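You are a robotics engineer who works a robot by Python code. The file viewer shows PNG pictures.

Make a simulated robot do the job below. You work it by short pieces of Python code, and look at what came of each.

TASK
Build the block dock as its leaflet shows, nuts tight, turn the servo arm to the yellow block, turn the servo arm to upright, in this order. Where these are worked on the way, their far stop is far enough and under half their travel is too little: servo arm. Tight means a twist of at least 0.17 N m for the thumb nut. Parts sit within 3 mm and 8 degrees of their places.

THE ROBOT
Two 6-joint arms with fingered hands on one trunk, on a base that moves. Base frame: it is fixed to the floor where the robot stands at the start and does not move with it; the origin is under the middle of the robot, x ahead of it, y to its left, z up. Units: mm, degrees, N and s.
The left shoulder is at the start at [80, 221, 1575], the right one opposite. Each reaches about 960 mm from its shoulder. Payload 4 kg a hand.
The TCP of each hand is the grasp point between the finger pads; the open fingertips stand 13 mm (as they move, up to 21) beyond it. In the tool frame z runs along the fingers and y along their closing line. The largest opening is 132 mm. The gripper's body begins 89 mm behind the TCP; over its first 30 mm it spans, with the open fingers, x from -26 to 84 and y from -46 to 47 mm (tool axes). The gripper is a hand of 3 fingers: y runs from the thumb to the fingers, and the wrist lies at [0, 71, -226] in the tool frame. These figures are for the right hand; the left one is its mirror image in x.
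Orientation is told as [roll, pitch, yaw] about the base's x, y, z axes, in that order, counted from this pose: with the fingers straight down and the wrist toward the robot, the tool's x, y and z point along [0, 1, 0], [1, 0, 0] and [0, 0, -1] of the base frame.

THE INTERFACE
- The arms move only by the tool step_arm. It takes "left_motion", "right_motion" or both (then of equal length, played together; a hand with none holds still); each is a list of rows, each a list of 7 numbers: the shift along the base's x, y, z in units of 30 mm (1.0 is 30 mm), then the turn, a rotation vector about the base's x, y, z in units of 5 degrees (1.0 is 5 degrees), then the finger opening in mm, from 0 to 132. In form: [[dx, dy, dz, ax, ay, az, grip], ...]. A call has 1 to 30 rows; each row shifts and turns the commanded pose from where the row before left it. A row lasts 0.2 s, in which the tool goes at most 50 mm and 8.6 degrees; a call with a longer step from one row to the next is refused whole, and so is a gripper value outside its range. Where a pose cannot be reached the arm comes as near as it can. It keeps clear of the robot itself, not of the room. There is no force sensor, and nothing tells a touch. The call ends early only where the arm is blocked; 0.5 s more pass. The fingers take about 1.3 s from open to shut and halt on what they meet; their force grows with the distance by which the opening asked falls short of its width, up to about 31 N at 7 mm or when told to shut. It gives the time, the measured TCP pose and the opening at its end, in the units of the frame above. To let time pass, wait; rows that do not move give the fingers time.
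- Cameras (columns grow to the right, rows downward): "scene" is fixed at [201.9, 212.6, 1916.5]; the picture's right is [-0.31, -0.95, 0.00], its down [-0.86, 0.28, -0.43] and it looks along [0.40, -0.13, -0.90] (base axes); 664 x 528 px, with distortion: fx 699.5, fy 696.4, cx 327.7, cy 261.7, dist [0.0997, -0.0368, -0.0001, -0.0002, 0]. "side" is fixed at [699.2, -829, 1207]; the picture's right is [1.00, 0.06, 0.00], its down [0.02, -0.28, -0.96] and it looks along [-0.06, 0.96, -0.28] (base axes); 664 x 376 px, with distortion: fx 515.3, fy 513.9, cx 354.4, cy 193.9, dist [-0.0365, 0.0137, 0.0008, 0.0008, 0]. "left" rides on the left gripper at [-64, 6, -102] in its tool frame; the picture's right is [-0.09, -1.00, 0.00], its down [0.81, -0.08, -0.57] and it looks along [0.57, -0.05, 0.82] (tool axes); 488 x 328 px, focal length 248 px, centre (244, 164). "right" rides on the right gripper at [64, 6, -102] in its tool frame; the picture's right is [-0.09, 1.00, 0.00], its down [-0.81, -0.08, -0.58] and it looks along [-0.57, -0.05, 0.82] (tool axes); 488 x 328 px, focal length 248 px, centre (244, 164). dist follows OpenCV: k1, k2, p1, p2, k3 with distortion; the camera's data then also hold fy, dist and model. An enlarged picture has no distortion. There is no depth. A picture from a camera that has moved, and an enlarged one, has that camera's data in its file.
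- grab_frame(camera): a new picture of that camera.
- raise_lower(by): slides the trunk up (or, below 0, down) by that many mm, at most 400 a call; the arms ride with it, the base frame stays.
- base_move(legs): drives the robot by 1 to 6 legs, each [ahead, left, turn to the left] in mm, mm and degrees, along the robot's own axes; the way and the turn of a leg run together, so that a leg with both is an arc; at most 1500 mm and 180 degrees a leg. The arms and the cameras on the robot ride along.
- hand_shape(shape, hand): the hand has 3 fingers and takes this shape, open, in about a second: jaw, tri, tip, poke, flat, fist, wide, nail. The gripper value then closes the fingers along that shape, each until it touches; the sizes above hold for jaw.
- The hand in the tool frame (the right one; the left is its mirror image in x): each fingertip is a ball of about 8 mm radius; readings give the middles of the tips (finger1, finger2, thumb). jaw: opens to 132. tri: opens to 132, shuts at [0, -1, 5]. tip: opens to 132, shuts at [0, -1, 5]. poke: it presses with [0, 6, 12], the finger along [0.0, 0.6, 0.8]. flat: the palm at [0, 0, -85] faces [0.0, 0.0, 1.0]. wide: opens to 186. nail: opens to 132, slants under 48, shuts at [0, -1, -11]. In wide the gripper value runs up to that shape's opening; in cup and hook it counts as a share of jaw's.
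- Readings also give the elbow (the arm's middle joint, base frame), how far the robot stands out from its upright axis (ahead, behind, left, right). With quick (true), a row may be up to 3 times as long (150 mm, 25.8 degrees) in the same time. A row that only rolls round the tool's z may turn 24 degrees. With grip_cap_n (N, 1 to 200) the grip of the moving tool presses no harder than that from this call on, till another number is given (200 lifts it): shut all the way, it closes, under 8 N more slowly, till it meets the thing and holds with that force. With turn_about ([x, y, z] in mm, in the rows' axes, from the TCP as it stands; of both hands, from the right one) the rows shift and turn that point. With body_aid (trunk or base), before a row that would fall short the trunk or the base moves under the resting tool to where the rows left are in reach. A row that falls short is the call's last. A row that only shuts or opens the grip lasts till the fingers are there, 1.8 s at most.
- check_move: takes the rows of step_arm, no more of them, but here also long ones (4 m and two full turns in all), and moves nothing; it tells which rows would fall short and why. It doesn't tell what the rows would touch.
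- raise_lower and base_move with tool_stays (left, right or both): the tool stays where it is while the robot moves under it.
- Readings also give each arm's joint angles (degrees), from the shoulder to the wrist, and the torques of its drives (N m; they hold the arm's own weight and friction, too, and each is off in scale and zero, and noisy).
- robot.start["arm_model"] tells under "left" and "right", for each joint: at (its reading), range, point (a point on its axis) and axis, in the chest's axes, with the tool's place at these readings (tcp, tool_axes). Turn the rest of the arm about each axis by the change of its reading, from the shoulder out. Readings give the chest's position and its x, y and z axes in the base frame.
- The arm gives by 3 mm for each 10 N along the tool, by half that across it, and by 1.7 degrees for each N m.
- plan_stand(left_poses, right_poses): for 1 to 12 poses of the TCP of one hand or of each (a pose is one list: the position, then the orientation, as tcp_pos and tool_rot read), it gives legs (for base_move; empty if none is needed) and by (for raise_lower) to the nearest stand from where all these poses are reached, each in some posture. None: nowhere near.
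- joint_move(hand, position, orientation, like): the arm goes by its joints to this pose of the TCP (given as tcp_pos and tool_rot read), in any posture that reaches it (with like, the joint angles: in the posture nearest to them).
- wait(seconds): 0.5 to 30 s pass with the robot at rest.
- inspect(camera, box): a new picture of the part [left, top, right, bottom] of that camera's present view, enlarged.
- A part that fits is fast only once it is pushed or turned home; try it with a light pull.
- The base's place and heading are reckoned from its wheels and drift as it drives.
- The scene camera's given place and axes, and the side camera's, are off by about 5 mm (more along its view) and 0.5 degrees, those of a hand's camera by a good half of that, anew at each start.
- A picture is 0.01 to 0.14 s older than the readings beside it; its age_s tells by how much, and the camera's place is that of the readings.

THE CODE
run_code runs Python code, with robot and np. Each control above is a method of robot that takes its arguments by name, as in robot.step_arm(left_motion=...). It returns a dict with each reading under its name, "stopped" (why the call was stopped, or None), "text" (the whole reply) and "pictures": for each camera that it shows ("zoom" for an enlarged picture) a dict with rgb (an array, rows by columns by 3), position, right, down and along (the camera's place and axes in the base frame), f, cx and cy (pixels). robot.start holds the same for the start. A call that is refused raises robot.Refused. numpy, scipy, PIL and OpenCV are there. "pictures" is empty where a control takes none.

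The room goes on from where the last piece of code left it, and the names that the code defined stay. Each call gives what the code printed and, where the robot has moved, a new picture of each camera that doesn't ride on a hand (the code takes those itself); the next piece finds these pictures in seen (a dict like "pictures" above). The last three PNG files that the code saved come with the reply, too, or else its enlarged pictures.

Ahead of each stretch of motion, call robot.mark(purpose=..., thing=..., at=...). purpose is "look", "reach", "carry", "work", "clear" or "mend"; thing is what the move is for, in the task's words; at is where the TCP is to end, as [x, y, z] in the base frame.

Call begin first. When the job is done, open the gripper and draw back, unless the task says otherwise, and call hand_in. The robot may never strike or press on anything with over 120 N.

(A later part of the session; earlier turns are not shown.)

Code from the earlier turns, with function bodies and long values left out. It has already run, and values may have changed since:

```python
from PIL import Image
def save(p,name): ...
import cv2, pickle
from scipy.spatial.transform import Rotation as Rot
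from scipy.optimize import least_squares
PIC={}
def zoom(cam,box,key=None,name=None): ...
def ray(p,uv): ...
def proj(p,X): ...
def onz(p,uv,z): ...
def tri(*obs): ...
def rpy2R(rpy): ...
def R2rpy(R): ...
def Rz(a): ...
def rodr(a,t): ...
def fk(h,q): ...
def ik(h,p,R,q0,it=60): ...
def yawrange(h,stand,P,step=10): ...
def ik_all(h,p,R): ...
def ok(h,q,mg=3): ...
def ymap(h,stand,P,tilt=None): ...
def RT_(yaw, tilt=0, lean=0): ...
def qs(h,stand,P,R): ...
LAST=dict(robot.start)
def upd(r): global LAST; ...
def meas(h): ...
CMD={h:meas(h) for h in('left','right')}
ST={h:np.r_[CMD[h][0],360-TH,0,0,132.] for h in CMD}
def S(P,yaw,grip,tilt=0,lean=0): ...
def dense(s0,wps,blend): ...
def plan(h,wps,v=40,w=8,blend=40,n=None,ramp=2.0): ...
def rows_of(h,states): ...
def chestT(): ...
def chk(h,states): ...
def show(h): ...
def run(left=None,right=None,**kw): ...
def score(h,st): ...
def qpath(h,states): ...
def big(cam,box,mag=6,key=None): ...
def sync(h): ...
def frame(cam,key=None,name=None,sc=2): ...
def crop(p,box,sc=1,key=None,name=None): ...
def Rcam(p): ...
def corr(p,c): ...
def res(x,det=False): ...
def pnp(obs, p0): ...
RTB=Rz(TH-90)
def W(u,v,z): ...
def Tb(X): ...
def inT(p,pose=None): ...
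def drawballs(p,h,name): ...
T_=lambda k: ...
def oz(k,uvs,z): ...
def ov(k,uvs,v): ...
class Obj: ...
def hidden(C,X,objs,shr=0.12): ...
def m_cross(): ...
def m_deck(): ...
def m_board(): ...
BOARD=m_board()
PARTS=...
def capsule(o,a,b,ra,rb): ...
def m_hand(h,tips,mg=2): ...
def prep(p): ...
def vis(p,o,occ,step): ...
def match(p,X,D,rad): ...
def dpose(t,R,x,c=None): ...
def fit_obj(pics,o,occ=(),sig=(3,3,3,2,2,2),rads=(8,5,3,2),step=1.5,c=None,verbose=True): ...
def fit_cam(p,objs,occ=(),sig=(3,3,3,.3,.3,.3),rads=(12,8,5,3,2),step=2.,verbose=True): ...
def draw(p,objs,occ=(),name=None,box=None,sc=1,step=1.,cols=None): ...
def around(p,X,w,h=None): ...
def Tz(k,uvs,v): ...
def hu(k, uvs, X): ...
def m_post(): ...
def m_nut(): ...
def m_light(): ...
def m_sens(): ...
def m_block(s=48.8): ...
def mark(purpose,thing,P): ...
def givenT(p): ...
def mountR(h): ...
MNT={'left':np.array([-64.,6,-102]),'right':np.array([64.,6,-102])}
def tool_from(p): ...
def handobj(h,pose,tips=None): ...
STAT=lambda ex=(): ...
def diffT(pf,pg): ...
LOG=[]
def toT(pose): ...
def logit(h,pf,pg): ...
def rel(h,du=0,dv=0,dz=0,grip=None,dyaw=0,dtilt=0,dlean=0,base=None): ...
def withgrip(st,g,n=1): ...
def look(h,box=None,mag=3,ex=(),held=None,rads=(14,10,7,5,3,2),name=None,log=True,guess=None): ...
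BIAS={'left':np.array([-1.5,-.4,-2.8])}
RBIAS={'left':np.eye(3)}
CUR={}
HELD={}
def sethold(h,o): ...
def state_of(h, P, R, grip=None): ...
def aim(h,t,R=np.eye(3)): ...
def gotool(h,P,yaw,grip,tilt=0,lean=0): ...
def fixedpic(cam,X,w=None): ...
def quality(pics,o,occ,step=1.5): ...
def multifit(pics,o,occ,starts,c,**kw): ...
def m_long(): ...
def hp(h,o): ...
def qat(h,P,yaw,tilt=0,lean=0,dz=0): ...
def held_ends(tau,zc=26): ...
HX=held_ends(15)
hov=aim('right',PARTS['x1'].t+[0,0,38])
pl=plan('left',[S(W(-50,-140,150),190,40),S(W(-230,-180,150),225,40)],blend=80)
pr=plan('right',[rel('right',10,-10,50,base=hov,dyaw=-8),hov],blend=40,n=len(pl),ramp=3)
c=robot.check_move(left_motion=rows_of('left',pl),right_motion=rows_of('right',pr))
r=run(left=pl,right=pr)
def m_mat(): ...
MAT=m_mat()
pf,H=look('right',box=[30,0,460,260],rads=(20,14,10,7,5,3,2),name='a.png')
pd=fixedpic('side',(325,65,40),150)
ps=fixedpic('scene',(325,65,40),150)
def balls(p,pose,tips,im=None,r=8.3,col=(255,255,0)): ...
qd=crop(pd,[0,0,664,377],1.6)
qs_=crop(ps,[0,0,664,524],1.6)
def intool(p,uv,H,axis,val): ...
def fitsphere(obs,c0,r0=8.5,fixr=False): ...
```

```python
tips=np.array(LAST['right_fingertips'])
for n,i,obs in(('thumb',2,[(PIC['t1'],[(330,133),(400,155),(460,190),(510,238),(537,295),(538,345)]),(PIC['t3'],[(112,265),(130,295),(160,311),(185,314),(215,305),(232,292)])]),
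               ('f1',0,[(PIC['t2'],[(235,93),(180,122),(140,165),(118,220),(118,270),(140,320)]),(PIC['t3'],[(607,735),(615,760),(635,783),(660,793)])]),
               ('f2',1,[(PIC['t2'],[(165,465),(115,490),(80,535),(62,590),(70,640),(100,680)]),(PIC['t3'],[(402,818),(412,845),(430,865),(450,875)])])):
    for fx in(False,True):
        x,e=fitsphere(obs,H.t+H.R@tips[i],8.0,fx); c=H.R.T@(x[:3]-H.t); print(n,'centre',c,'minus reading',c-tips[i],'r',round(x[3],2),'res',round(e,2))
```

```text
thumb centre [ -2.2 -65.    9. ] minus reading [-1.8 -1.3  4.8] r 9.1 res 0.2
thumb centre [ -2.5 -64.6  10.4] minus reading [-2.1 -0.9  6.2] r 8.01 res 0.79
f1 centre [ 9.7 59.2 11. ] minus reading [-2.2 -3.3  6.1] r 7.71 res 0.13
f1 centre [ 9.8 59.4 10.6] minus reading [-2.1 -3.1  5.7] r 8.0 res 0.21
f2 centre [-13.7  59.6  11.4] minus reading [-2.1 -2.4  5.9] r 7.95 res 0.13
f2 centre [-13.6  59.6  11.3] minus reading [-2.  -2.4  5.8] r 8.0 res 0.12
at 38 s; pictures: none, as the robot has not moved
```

```python
MNT['right']=np.array([66.1,8.1,-107.4])
def rebias(h):
    pf=CUR[h][0]; Pf,Rf=tool_from(pf); Pc,Rc=toT(CMD[h]); BIAS[h]=Pf-Pc; RBIAS[h]=Rf@Rc.T; CUR[h]=(pf,handobj(h,(Pf,Rf))); print('bias',BIAS[h])
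rebias('right')
ps=fixedpic('scene',(0,0,20)); pd=fixedpic('side',(0,0,20))
for k in 'AB': fit_obj([ps,pd],PARTS[k],[BOARD,PARTS['A'],PARTS['B']],sig=(1,1,.3,2,.3,1),rads=(4,3,2))
g=aim('right',PARTS['x1'].t); g[6]=104; print(Tb(g[:3]),g[3:])
pl=plan('right',[rel('right',0,0,22,base=g),g],v=14,blend=8)
r=run(right=withgrip(pl,80)); print(LAST['right_fingertips'])
X=PARTS['x1'].at(PARTS['x1'].t)
RB=[30,0,460,260]
pf,H=look('right',box=RB,ex=('x1',),held=X,rads=(10,7,5,3,2)); pd=fixedpic('side',X.t+[0,0,20]); ps=fixedpic('scene',X.t+[0,0,20])
X=multifit([pf],X,[H,MAT],[(0,0,0,a,0,0) for a in(-3,0,3)],(0,0,0),sig=(1,1,1,3,1,1),rads=(6,4,3,2)); sethold('right',X); print(HX[0])
draw(pf,[X]+STAT(('x1',)),[H],'a.png'); Image.fromarray(balls(pd,(H.t,H.R),LAST['right_fingertips'],draw(pd,[X],[H]))).save('b.png'); draw(ps,[X],[H],'c.png')
```

```text
bias [ 1.8 -1.1 -4.4]
  fit: t [ -0.26 -21.92   0.06] rot [ 0.4  -0.    0.01] n [358, 361] med 0.17 sd [0.1  0.08 0.1  0.14 0.13 0.06]
  fit: t [ 0.06 22.15  0.15] rot [ 0.24  0.02 -0.17] n [325, 307] med 0.2 sd [0.09 0.11 0.11 0.22 0.13 0.06]
[322.9  58.9  22.9] [263.2  15.2   1.  104. ]
right t 40.7 tcp(table) [319.4  56.4  24. ] err [-2.5  3.5  1.1] rot err [-0.2  0.2 -0.1] gap 74.0 q [26.2, 4.4, 0.0, 66.0, 44.4, -78.1, 51.9] chest z 1569.9
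[[11.8, 53.0, 5.4], [-11.8, 32.1, 5.0], [-0.1, -48.2, 3.7]]
  cam: right moved [-2.96  0.55 -0.22  0.07 -0.25 -0.22] n 541 med 0.31 sd [0.29 0.2  0.19 0.08 0.13 0.03]
  fitted-given cam pos [3.72 2.39 1.09] rot [ 0.06 -0.15  0.06] | tool by given cam [318.    56.1   17.13] | by fitted cam [322.07  58.62  18.15]
  bias [-0.78 -0.32 -4.71] [-0.2 -0.1 -0.1]
  q 0.589 [325.87  65.07  -8.3 ] [ 1.25 -0.74  1.02]
  q 0.584 [325.49  64.83  -9.99] [ 1.68 -0.26  0.89]
  q 0.235 [325.29  64.6  -11.01] [-4.72  0.29  0.79]
  in hand [-0.25  3.45 27.27]
[-0.7  0.3 30.2]
at 41 s; pictures: scene, side, a.png, b.png, c.png
```

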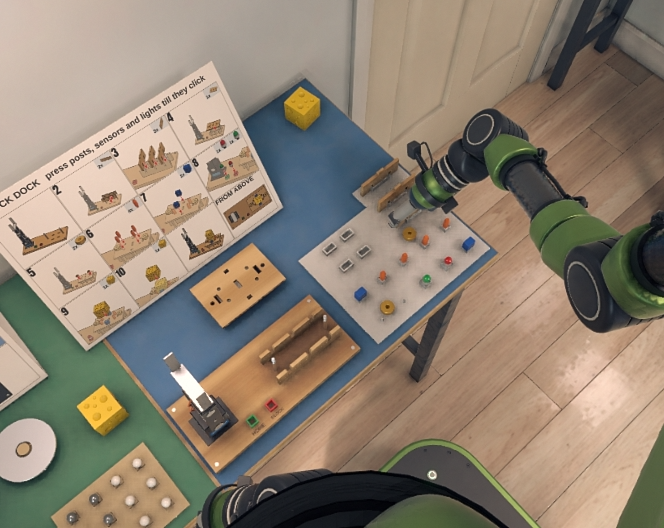

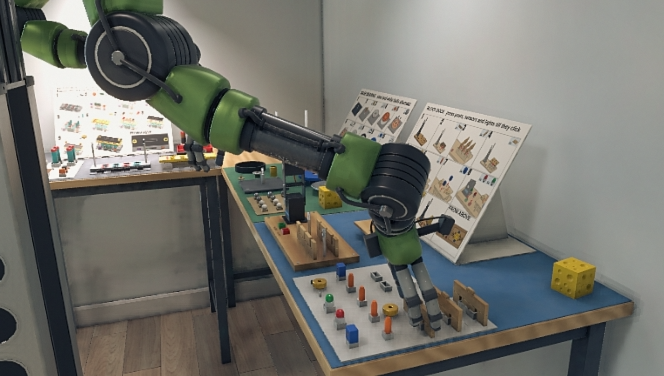

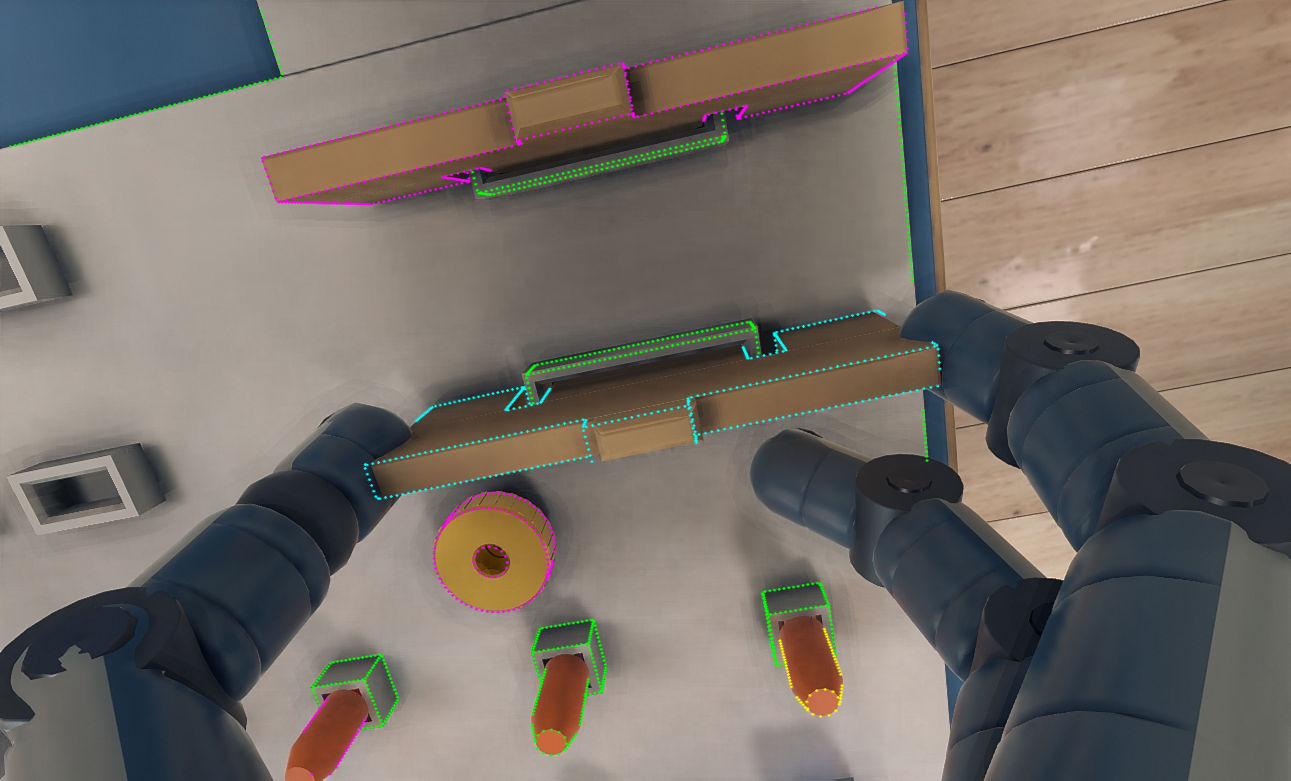

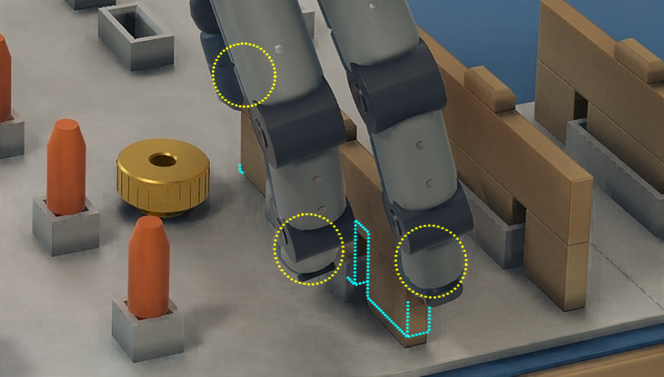

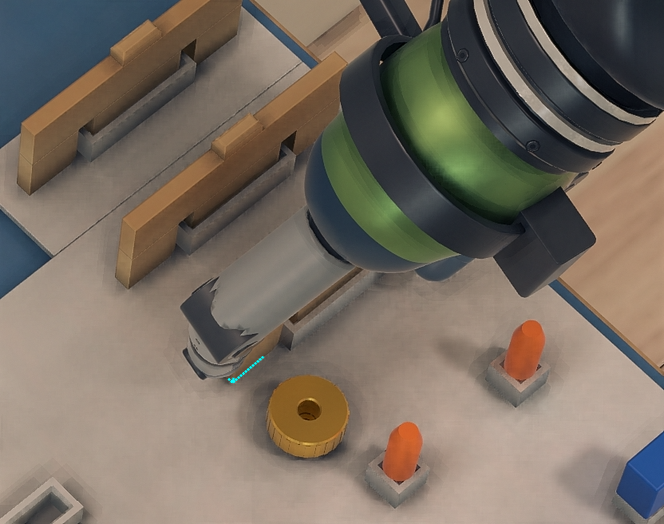

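```python
r=run(right=np.array([rel('right',grip=87)])); print(LAST['right_fingertips'])
X=PARTS['x1'].at(PARTS['x1'].t); HELD['right']=HX
pf,H=look('right',box=RB,ex=('x1',),held=X,rads=(14,10,7,5,3,2)); pd=fixedpic('side',X.t+[0,0,20])
X=multifit([pf,pd],X,[H,MAT],[(0,0,0,a,0,0) for a in(-2,0,2)],(0,0,0),sig=(1,1,.3,3,1,1),rads=(6,4,3,2)); sethold('right',X); print(HX[0])
draw(pf,[X]+STAT(('x1',)),[H],'a.png')
```

```text
right t 42.0 tcp(table) [323.1  56.4  22.4] err [-2.5 -0.2 -0.5] rot err [-0.3  0.2 -0.2] gap 85.9 q [26.3, 4.5, 0.0, 66.0, 44.3, -78.0, 51.8] chest z 1569.7
[[11.4, 52.1, 5.3], [-12.0, 50.8, 4.6], [0.2, -52.9, 4.0]]
  cam: right moved [10.94  1.52 -4.35 -0.31  3.91  0.55] n 358 med 0.19 sd [0.54 0.28 0.32 0.13 0.22 0.06]
  fitted-given cam pos [12.93  3.68 -3.45] rot [-0.34  3.95  0.67] | tool by given cam [320.1   56.54  17.23] | by fitted cam [325.15  59.3   15.22]
  bias [ 2.3   0.37 -7.64] [-0.5  3.8  0.5]
  q 0.476 [324.4   65.28 -11.32] [-0.73  1.14  0.91]
  q 0.350 [324.62  65.37 -11.46] [0.18 0.72 0.61]
  q 0.279 [325.24  65.39 -11.53] [ 1.42 -0.14 -0.01]
  in hand [-0.89  0.83 27.19]
[-0.7  0.3 30.2]
at 42 s; pictures: scene, side, a.png
```

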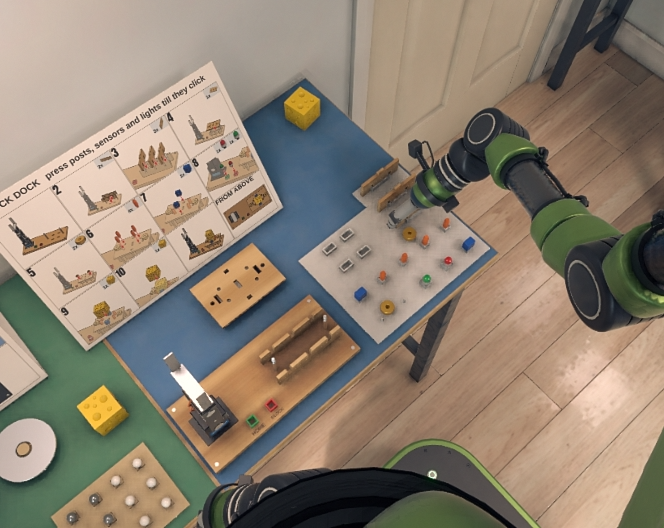

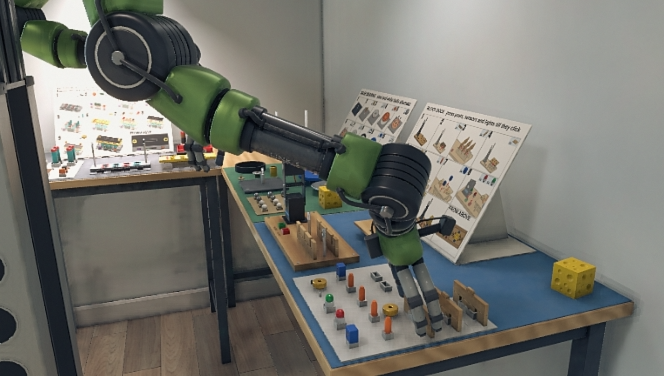

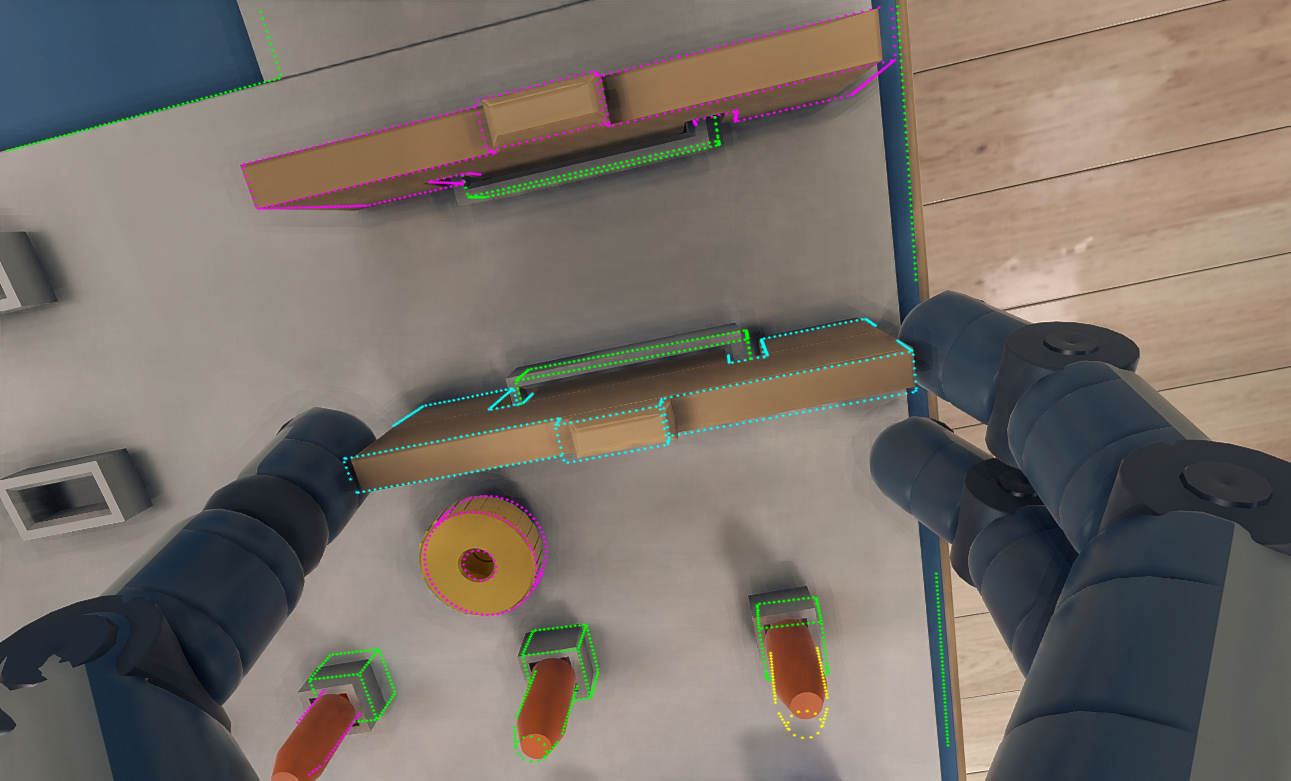

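```python
def gn(f,npri,scale,it=6):
    x=np.zeros(6)
    for _ in range(it):
        r=f(x); J=np.stack([(f(x+e*1e-3)-r)/1e-3 for e in np.eye(6)],1); w=1/(1+(r/scale)**2); w[-npri:]=1
        Hs=J.T@(J*w[:,None]); x=x-np.linalg.solve(Hs,J.T@(w*r))
    return x,f(x),np.sqrt(np.diag(np.linalg.inv(Hs)))*2
def fit_obj(pics,o,occ=(),sig=(3,3,3,2,2,2),rads=(8,5,3,2),step=1.5,c=None,verbose=True):
    tot=np.zeros(6); cl=np.zeros(3) if c is None else np.array(c,float)
    for rad in rads:
        M=[]
        for p in pics:
            P,D=vis(p,o,list(occ),step)
            if len(P): M.append((p,P)+match(p,P@o.R.T+o.t,D@o.R.T,rad))
        cc=o.t+o.R@cl
        def f(x):
            t,R=dpose(o.t,o.R,x,cc); return np.concatenate([((proj(p,P@R.T+t)-m)*n).sum(1)*w for p,P,m,n,w in M]+[(x+tot)/np.array(sig)])
        x,r,sd=gn(f,6,max(0.7,rad/4)); o.t,o.R=dpose(o.t,o.R,x,cc); tot+=x
    o.sd=sd
    if verbose: print('  fit: t',np.array2string(o.t,precision=2),'rot',np.array2string(Rot.from_matrix(o.R).as_euler('xyz',degrees=True),precision=2),'n',[int(m[4].sum()) for m in M],'med',np.median(np.abs(r)).round(2),'sd',np.array2string(sd,precision=2))
    return o
def fit_cam(p,objs,occ=(),sig=(3,3,3,.2,.2,.2),rads=(10,7,5,3,2),step=2.,spread=2.0):
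    p=dict(p); prep(p); X=[];Dd=[]
    for o in objs:
        P,D=vis(p,o,list(objs)+list(occ),step); X.append(P@o.R.T+o.t); Dd.append(D@o.R.T)
    X=np.vstack(X);Dd=np.vstack(Dd); out=[]
    for s0 in [np.zeros(3)]+([e*s*spread for e in np.eye(3) for s in(-1,1)] if spread else []):
        tot=np.r_[s0,0,0,0]; q=corr(p,tot)
        for rad in rads:
            m,n,w=match(q,X,Dd,rad); f=lambda x:np.r_[((proj(corr(q,x),X)-m)*n).sum(1)*w,(x+tot)/np.array(sig)*2]
            x,r,sd=gn(f,6,max(0.7,rad/4),4); q=corr(q,x); tot=tot+x
        out.append(((w*np.exp(-r[:-6]**2/2)).sum()/len(X),q,tot,sd))
    out.sort(key=lambda o:-o[0]); s,q,tot,sd=out[0]
    print('  cam q',np.round([o[0] for o in out],2).tolist(),'n',len(X),'moved',np.array2string(tot,precision=2),'sd',np.array2string(sd,precision=2)); return q
GOFF={'left':np.array([-3.2,0.6,-0.5]),'right':np.array([4.2,2.4,1.5])}
def look(h,box=None,mag=3,ex=(),held=None,name=None,log=True,reuse=False,spread=2.,extra=(),rads=(10,7,5,3,2)):
    p=RAW[h] if reuse else big(h,box or ([90,0,400,250] if h=='left' else [88,0,398,250]),mag); RAW[h]=p; g=givenT(p)
    s0=corr(g,np.r_[GOFF[h],0,0.1,0.05]); H=handobj(h,tool_from(s0)); occ=[H]+list(extra)
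    if held is not None: occ.append(held.at(H.t+H.R@HELD[h][0],H.R@HELD[h][1]))
    pf=fit_cam(s0,STAT(ex),occ,spread=spread,rads=rads); Pf,Rf=tool_from(pf); Pc,Rc=toT(CMD[h]); BIAS[h]=Pf-Pc; RBIAS[h]=Rf@Rc.T
    print('  tool',np.array2string(Pf,precision=2),'cam-given',pf['position']-g['position'],'bias',np.array2string(BIAS[h],precision=2),Rot.from_matrix(RBIAS[h]).as_rotvec(degrees=True).round(2))
    if log: logit(h,pf,g)
    H=handobj(h,(Pf,Rf)); CUR[h]=(pf,H)
    if name: draw(pf,STAT(ex),[H],name)
    return pf,H
LOG.pop(); RAW={}
p=dict(pf); R_=None
p0=big('right',RB,3); RAW['right']=p0; HELD['right']=HX
pf,H=look('right',ex=('x1',),held=X,reuse=True)
X=PARTS['x1'].at(PARTS['x1'].t)
X=multifit([pf,pd],X,[H,MAT],[(0,0,0,a,0,0) for a in(-2,0,2)],(0,0,0),sig=(1,1,.3,3,1,1),rads=(6,4,3,2)); sethold('right',X); print(HX[0])
draw(pf,[X]+STAT(('x1',)),[H],'a.png')
```

```text
cam q [0.66, 0.66, 0.66, 0.66, 0.44, 0.36, 0.32] n 685 moved [ 1.05 -0.06 -0.83 -0.   -0.04 -0.06] sd [0.2  0.16 0.12 0.07 0.08 0.02]
  tool [325.21  58.87  17.92] cam-given [5.2 2.3 0.7] bias [ 2.35 -0.07 -4.94] [-0.2 -0.1 -0.2]
  q 0.693 [325.76  64.92 -10.94] [0.02 0.15 0.06]
  q 0.693 [325.76  64.93 -10.94] [0.04 0.15 0.06]
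  q 0.406 [325.73  64.87 -10.96] [-0.79  0.22  0.12]
  in hand [-1.64  0.32 29.45]
[-0.7  0.3 30.2]
at 42 s; pictures: a.png
```

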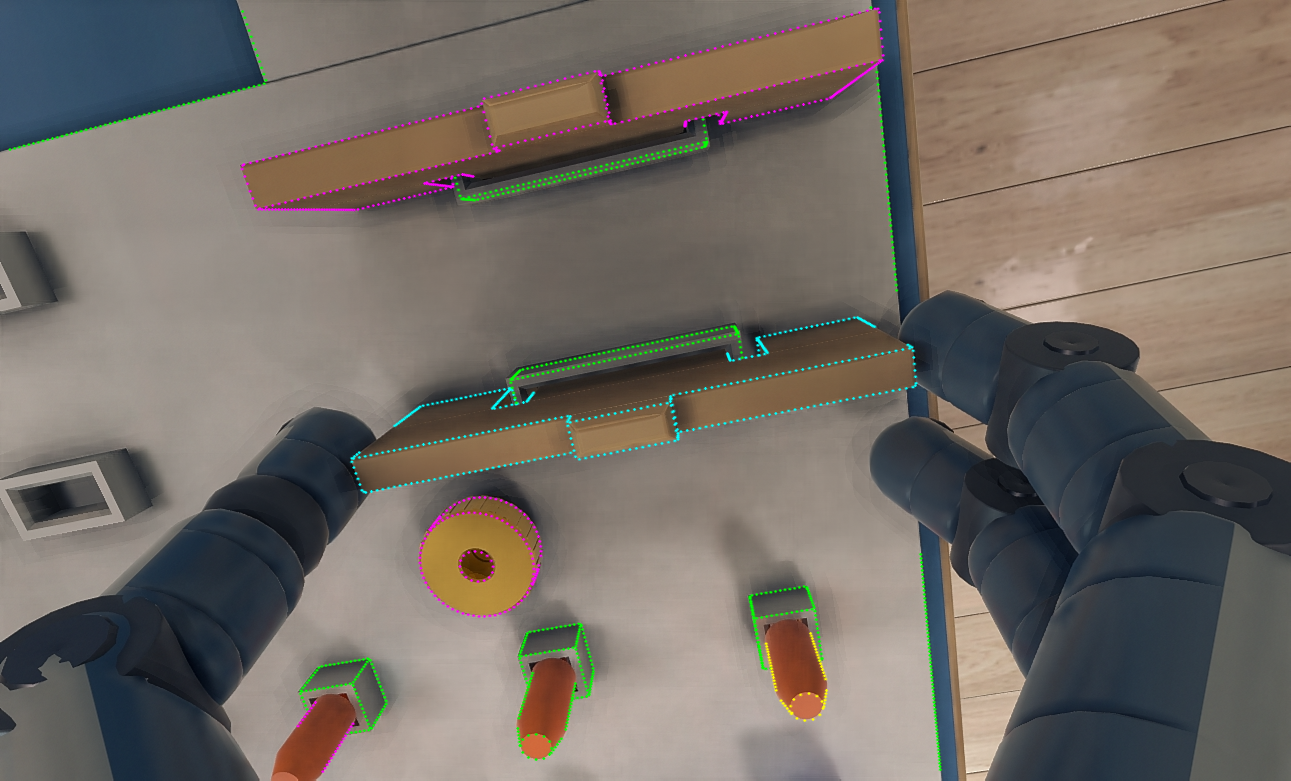

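```python
def carry_cross(u,z):
    hov=aim('right',(u,0,z),Rz(90))
    pl=plan('right',[rel('right',0,0,24),rel('right',-25,0,80,dyaw=10),rel('right',25,35,26,base=hov,dyaw=-10,dlean=-6),rel('right',0,5,20,base=hov,dlean=-3),hov],v=32,w=7,blend=[12,50,30,12],ramp=3); chk('right',pl)
    for s in pl:
        R=RTB.T@RT_(*s[3:6]); t=Tb(s[:3])+BIAS['right']+R@HELD['right'][0]; Rp=R@HELD['right'][1]; print((t-45*Rp[:,0]).round(),(t+45*Rp[:,0]).round(),end=' | ')
    return pl
BIAS['right']=np.array([1.,0,-4.])
pl=carry_cross(-38,47)
c=robot.check_move(right_motion=rows_of('right',pl)); print(c['text'])
```

```text
right 18 rows; qmin [ -25.    1.    0.   64.   32. -108.   27.] qmax [ 26.  14.   0.  85.  44. -79.  56.] maxstep 6.0
[279.  65.  -5.] [369.  65.  -5.] | [279.  65.  11.] [369.  65.  10.] | [270.  62.  35.] [360.  68.  35.] | [252.  57.  59.] [341.  72.  59.] | [226.  50.  68.] [313.  75.  69.] | [199.  43.  70.] [282.  78.  71.] | [171.  36.  70.] [249.  80.  72.] | [144.  29.  69.] [217.  82.  73.] | [118.  22.  69.] [184.  84.  74.] | [91. 16. 69.] [150.  85.  74.] | [66. 11. 69.] [116.  85.  75.] | [40.  6. 69.] [82. 85. 76.] | [15.  1. 69.] [47. 85. 77.] | [-9. -4. 68.] [13. 82. 77.] | [-27. -18.  67.] [-16.  71.  75.] | [-37. -36.  63.] [-34.  54.  68.] | [-38. -43.  51.] [-38.  47.  53.] | [-38. -45.  47.] [-38.  45.  47.] | every row is in reach
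right fingertips at the last pose, as now bent (base frame): [[605.0, 194.0, 885.0], [611.0, 171.0, 879.0], [508.0, 152.0, 884.0]]
at 42 s; pictures: scene, side
```

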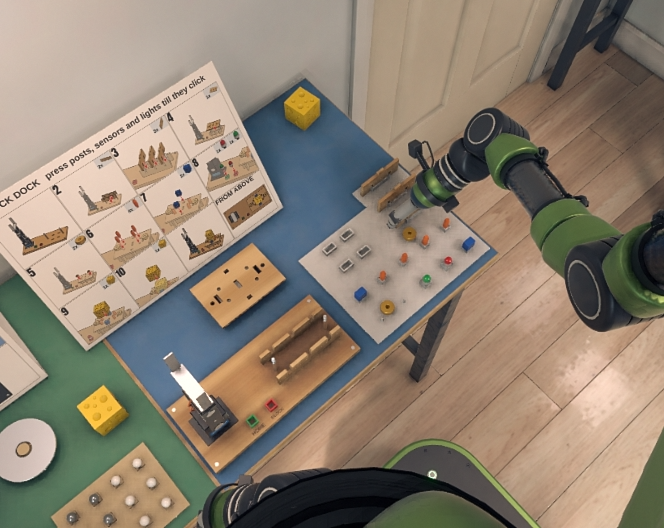

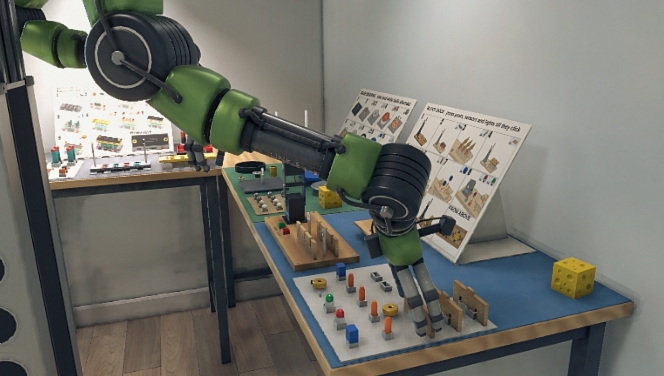

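```python
mark('carry','cross rib',aim('right',(-42,0,0),Rz(90))[:3])
r=run(right=pl); print(LAST['right_fingertips'])
GOFF['right']=np.array([-2.,3,1.5])
pf,H=look('right',box=RB,ex=('x1',),held=X,spread=3.5,rads=(14,10,7,5,3,2)); X=hp('right',X); pd=fixedpic('side',X.t+[0,0,10]); ps=fixedpic('scene',X.t+[0,0,10])
occ=[H,BOARD,PARTS['A'],PARTS['B']]
X=multifit([pf,pd,ps],X,occ,[(0,0,0,0,a,0) for a in(-6,-3,0,3,6)],(0,0,26),sig=(1,1,1,1,4,1),rads=(6,4,3,2)); sethold('right',X)
draw(pf,[X]+STAT(('x1',)),[H],'a.png'); draw(pd,[X]+occ[1:],[H],'b.png',sc=1.6,step=2); draw(ps,[X]+occ[1:],[H],'c.png',sc=1.5,step=2)
```

```text
right t 46.0 tcp(table) [-34.3  -2.4  78.3] err [-1.7  1.3 -1.6] rot err [-0.1 -0.2 -0.2] gap 87.3 q [-25.0, 13.3, 0.0, 64.7, 31.9, -106.8, 27.2] chest z 1568.7
[[11.8, 51.1, 4.7], [-12.0, 50.8, 4.6], [0.2, -52.9, 4.0]]
  cam q [0.73, 0.73, 0.73, 0.73, 0.42, 0.41, 0.2] n 1171 moved [ 4.19 -0.02  0.39  0.18 -0.11  0.01] sd [0.14 0.15 0.08 0.04 0.04 0.02]
  tool [-31.78  -0.21  73.78] cam-given [2.2 3.  1.9] bias [ 1.18  0.43 -6.09] [ 0.3 -0.2 -0.1]
  q 0.725 [-38.62   0.77  44.06] [ 1.24 -0.79 90.13]
  q 0.725 [-38.62   0.77  44.06] [ 1.24 -0.79 90.13]
  q 0.725 [-38.62   0.77  44.06] [ 1.24 -0.79 90.13]
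  in hand [-1.02  0.34 30.49]
at 46 s; pictures: scene, side, a.png, b.png, c.png
```

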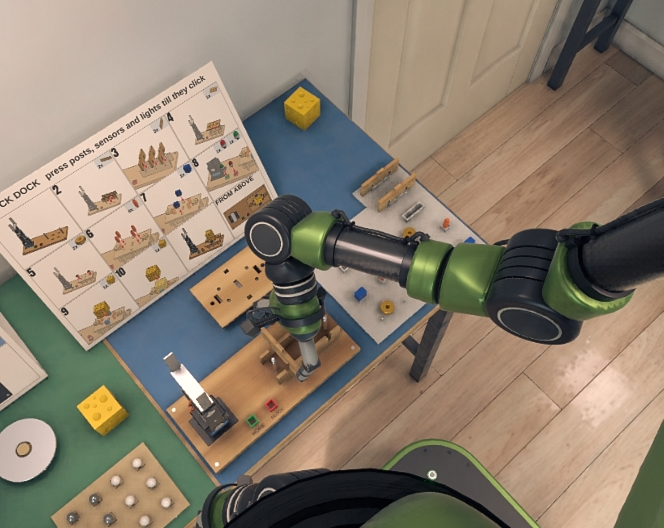

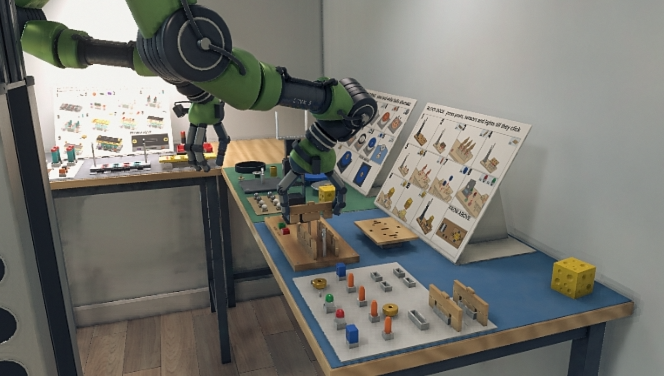

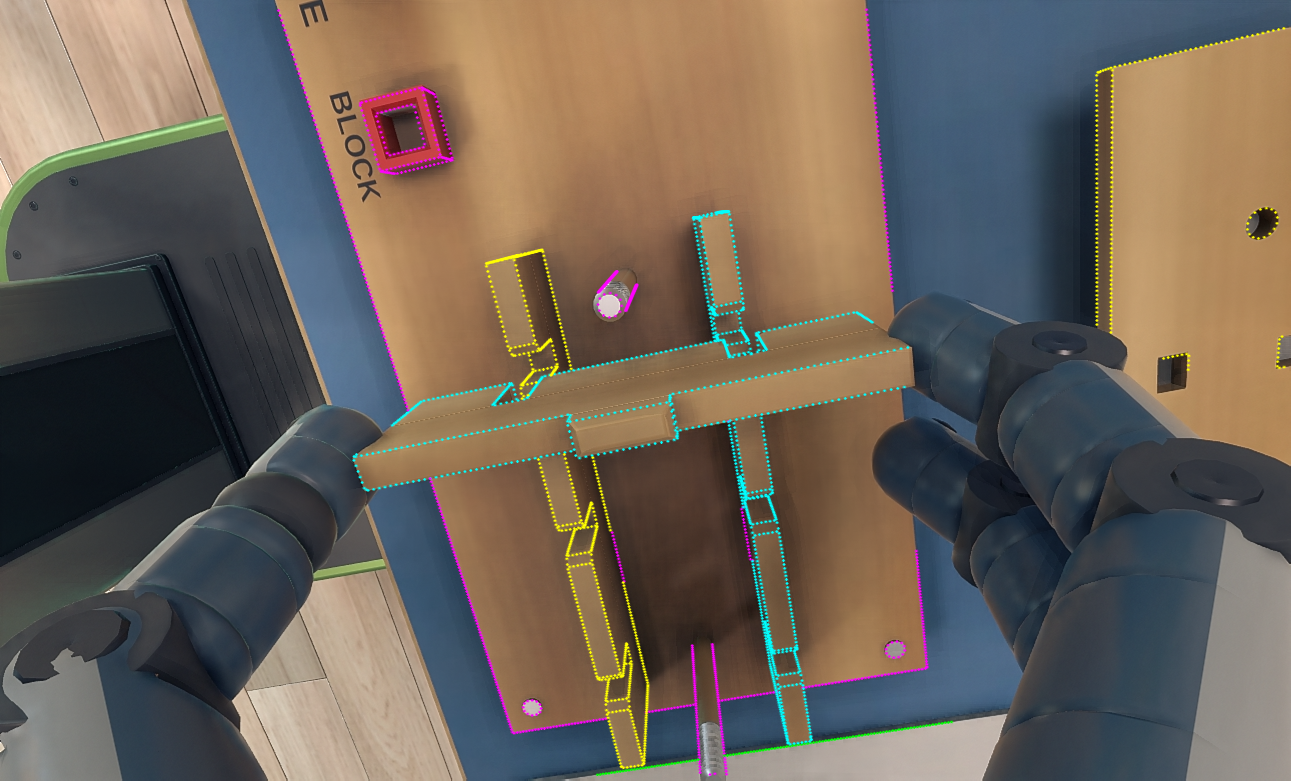

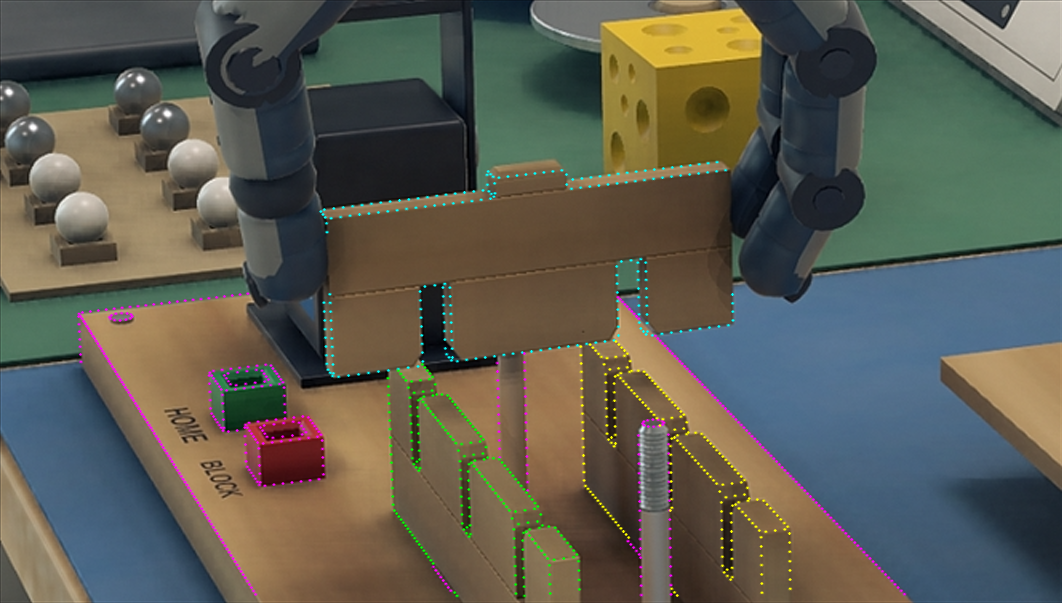

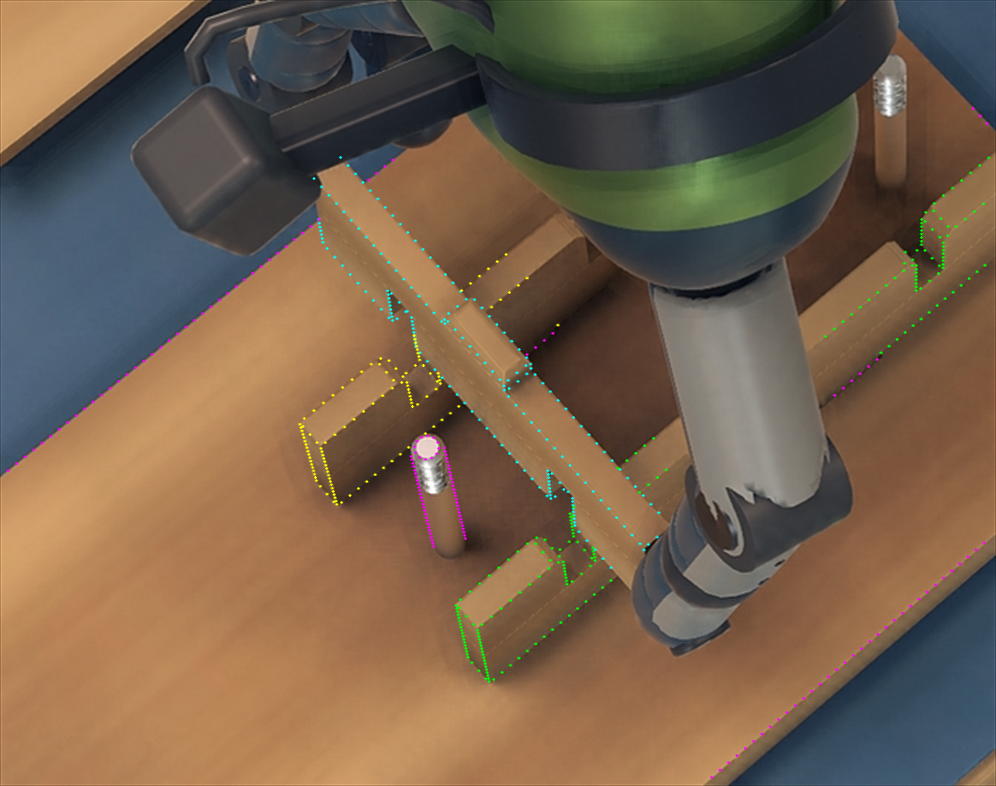

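```python
GOFF['right']=np.array([2.2,3,1.9])
r=run(right=plan('right',[aim('right',(-42.1,0,40),Rz(89.8)),aim('right',(-42.1,0,0),Rz(89.8))],v=7,w=2.5,blend=2)); print(LAST['right_fingertips'])
def measure_cross(key,starts=(-2,0,2),log=False):
    global X,pf,H,pd,ps
    pf,H=look('right',box=RB,ex=(key,),held=X,log=log); X=hp('right',X); pd=fixedpic('side',X.t+[0,0,15]); ps=fixedpic('scene',X.t+[0,0,10])
    occ=[H,BOARD]+[o for k,o in PARTS.items() if k!=key and k[0] in 'ABx']
    X=multifit([pf,pd,ps],X,occ,[(0,0,b,0,a,0) for a in starts for b in(0,-1.5,1.5)],(0,0,26),sig=(1,1,1,1,4,1),rads=(6,4,3,2)); sethold('right',X)
    draw(pf,[X]+STAT((key,)),[H],'a.png',step=2); draw(pd,[X]+occ[1:],[H],'b.png',sc=1.6,step=2)
measure_cross('x1')
```

```text
right t 48.3 tcp(table) [-38.6  -3.5  34.5] err [-2.5  1.5 -1.5] rot err [-0.1  0.1  0.2] gap 86.5 q [-25.8, 18.1, 0.0, 49.9, 30.7, -99.0, 23.4] chest z 1568.7
[[11.8, 51.1, 4.7], [-12.0, 50.8, 4.6], [0.2, -52.9, 4.0]]
  cam q [0.56, 0.56, 0.56, 0.56, 0.56, 0.39, 0.12] n 771 moved [ 0.03  1.07 -0.41  0.14 -0.22 -0.1 ] sd [0.17 0.12 0.07 0.04 0.07 0.03]
  tool [-35.31  -2.06  29.55] cam-given [2.2 4.1 1.5] bias [ 1.77 -1.02 -6.4 ] [-0.  -0.1  0.2]
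  q 0.197 [-39.79  -1.83  -2.62] [-3.73 -0.13 90.07]
  q 0.172 [-40.98  -1.65  -2.48] [-1.16 -0.25 89.54]
  q 0.158 [-41.81  -2.6   -2.34] [ 1.    0.4  90.38]
  in hand [-3.31  0.42 32.31]
at 49 s; pictures: scene, side, a.png, b.png
```

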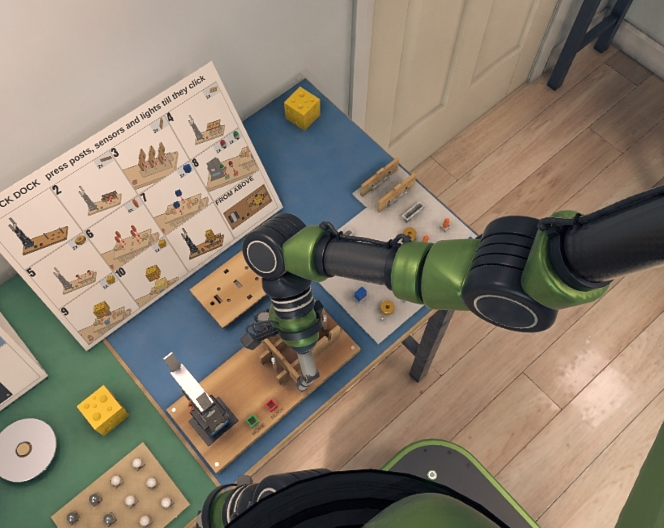

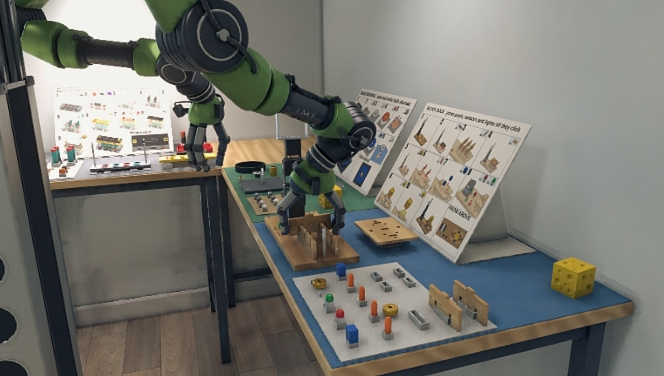

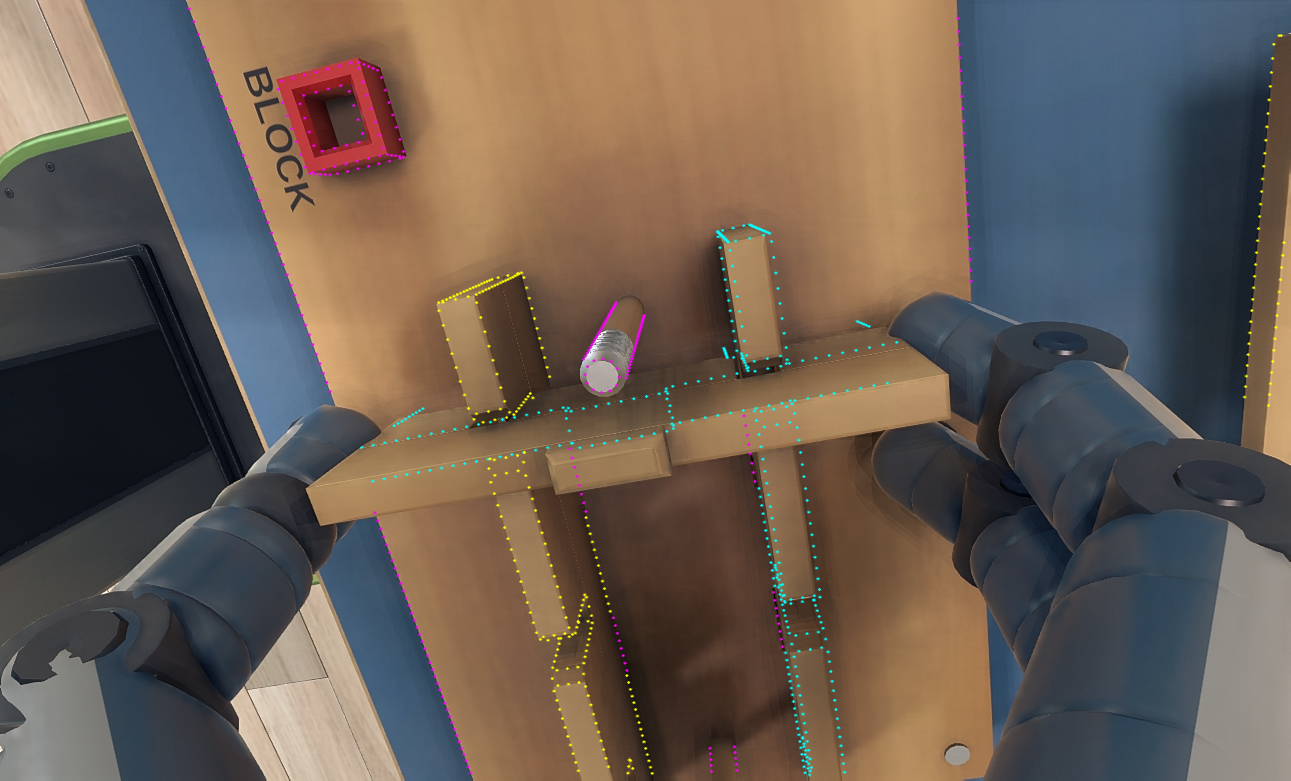

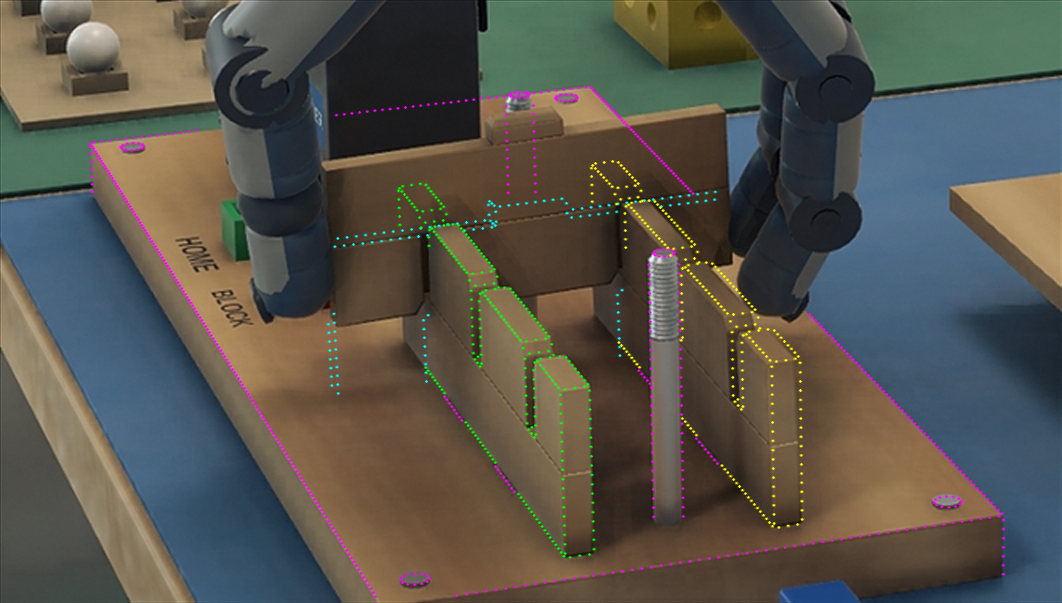

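```python
occ=[H,BOARD,PARTS['A'],PARTS['B']]
X=X.at((-42,-1.5,16.5),Rz(90))
X=multifit([pf,pd,ps],X,occ,[(0,0,b,0,a,0) for a in(-2,0,2) for b in(0,-1.5,1.5)],(0,0,26),sig=(1,1,1,1,4,1),rads=(6,4,3,2)); sethold('right',X)
for k in 'AB':
    q=PARTS[k].at(PARTS[k].t); fit_obj([pf,pd,ps],q,[H,BOARD,X,PARTS['B' if k=='A' else 'A']],sig=(1,1,.3,2,.3,1),rads=(5,3,2)); PARTS[k]=q
draw(pd,[X,BOARD,PARTS['A'],PARTS['B']],[H],'b.png',box=[170,40,500,260],sc=3.2,step=2)
```

```text
q 0.704 [-41.83  -0.96  16.46] [-0.11 -1.95 89.83]
  q 0.704 [-41.83  -0.96  16.46] [-0.11 -1.95 89.83]
  q 0.704 [-41.83  -0.96  16.46] [-0.11 -1.95 89.83]
  in hand [ 3.29  0.63 14.28]
  fit: t [ -0.28 -22.08  -0.06] rot [0.12 0.04 0.09] n [219, 286, 150] med 0.28 sd [0.06 0.06 0.07 0.12 0.1  0.04]
  fit: t [-0.09 21.98 -0.11] rot [ 1.28  0.17 -0.21] n [214, 210, 92] med 0.45 sd [0.09 0.08 0.11 0.14 0.13 0.05]
at 49 s; pictures: b.png
```

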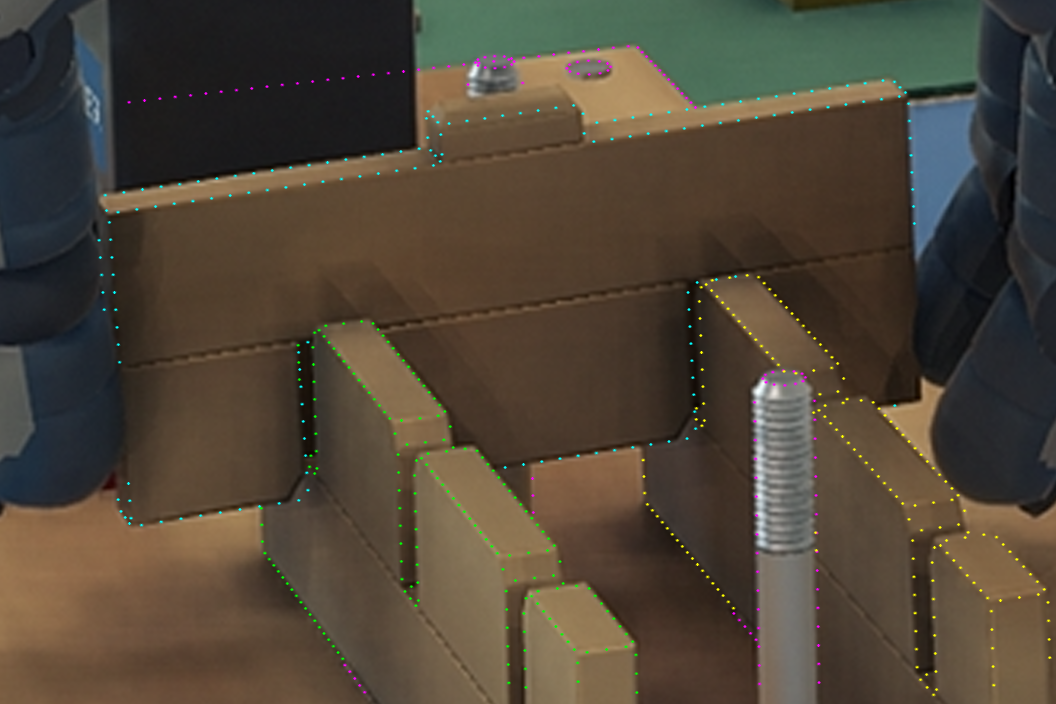

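```python
mark('mend','cross rib',rel('right',0,1.3,-8)[:3])
r=run(right=plan('right',[rel('right',-0.3,1.4,0),rel('right',-0.3,1.4,-8)],v=3,blend=0.5))
measure_cross('x1',starts=(0,))
```

```text
right t 50.2 tcp(table) [-38.   -1.4  27.9] err [-1.8  0.6 -0.1] rot err [-0.1  0.1  0.2] gap 87.5 q [-25.7, 19.5, 0.0, 46.4, 30.5, -97.2, 22.2] chest z 1568.7
  cam q [0.4, 0.39, 0.35, 0.33, 0.32, 0.29, 0.19] n 664 moved [-0.16  0.42 -0.53  0.37  0.06 -0.16] sd [0.2  0.15 0.08 0.05 0.08 0.04]
  tool [-35.2    0.04  22.43] cam-given [2.  3.4 1.4] bias [ 2.18 -0.32 -5.53] [0.2 0.2 0.1]
  q 0.684 [-41.78   1.51   9.  ] [-0.33 -1.42 89.72]
  q 0.684 [-41.78   1.51   9.  ] [-0.33 -1.42 89.72]
  q 0.684 [-41.78   1.51   9.  ] [-0.33 -1.42 89.72]
  in hand [ 3.26  0.92 14.63]
at 50 s; pictures: scene, side, a.png, b.png
```

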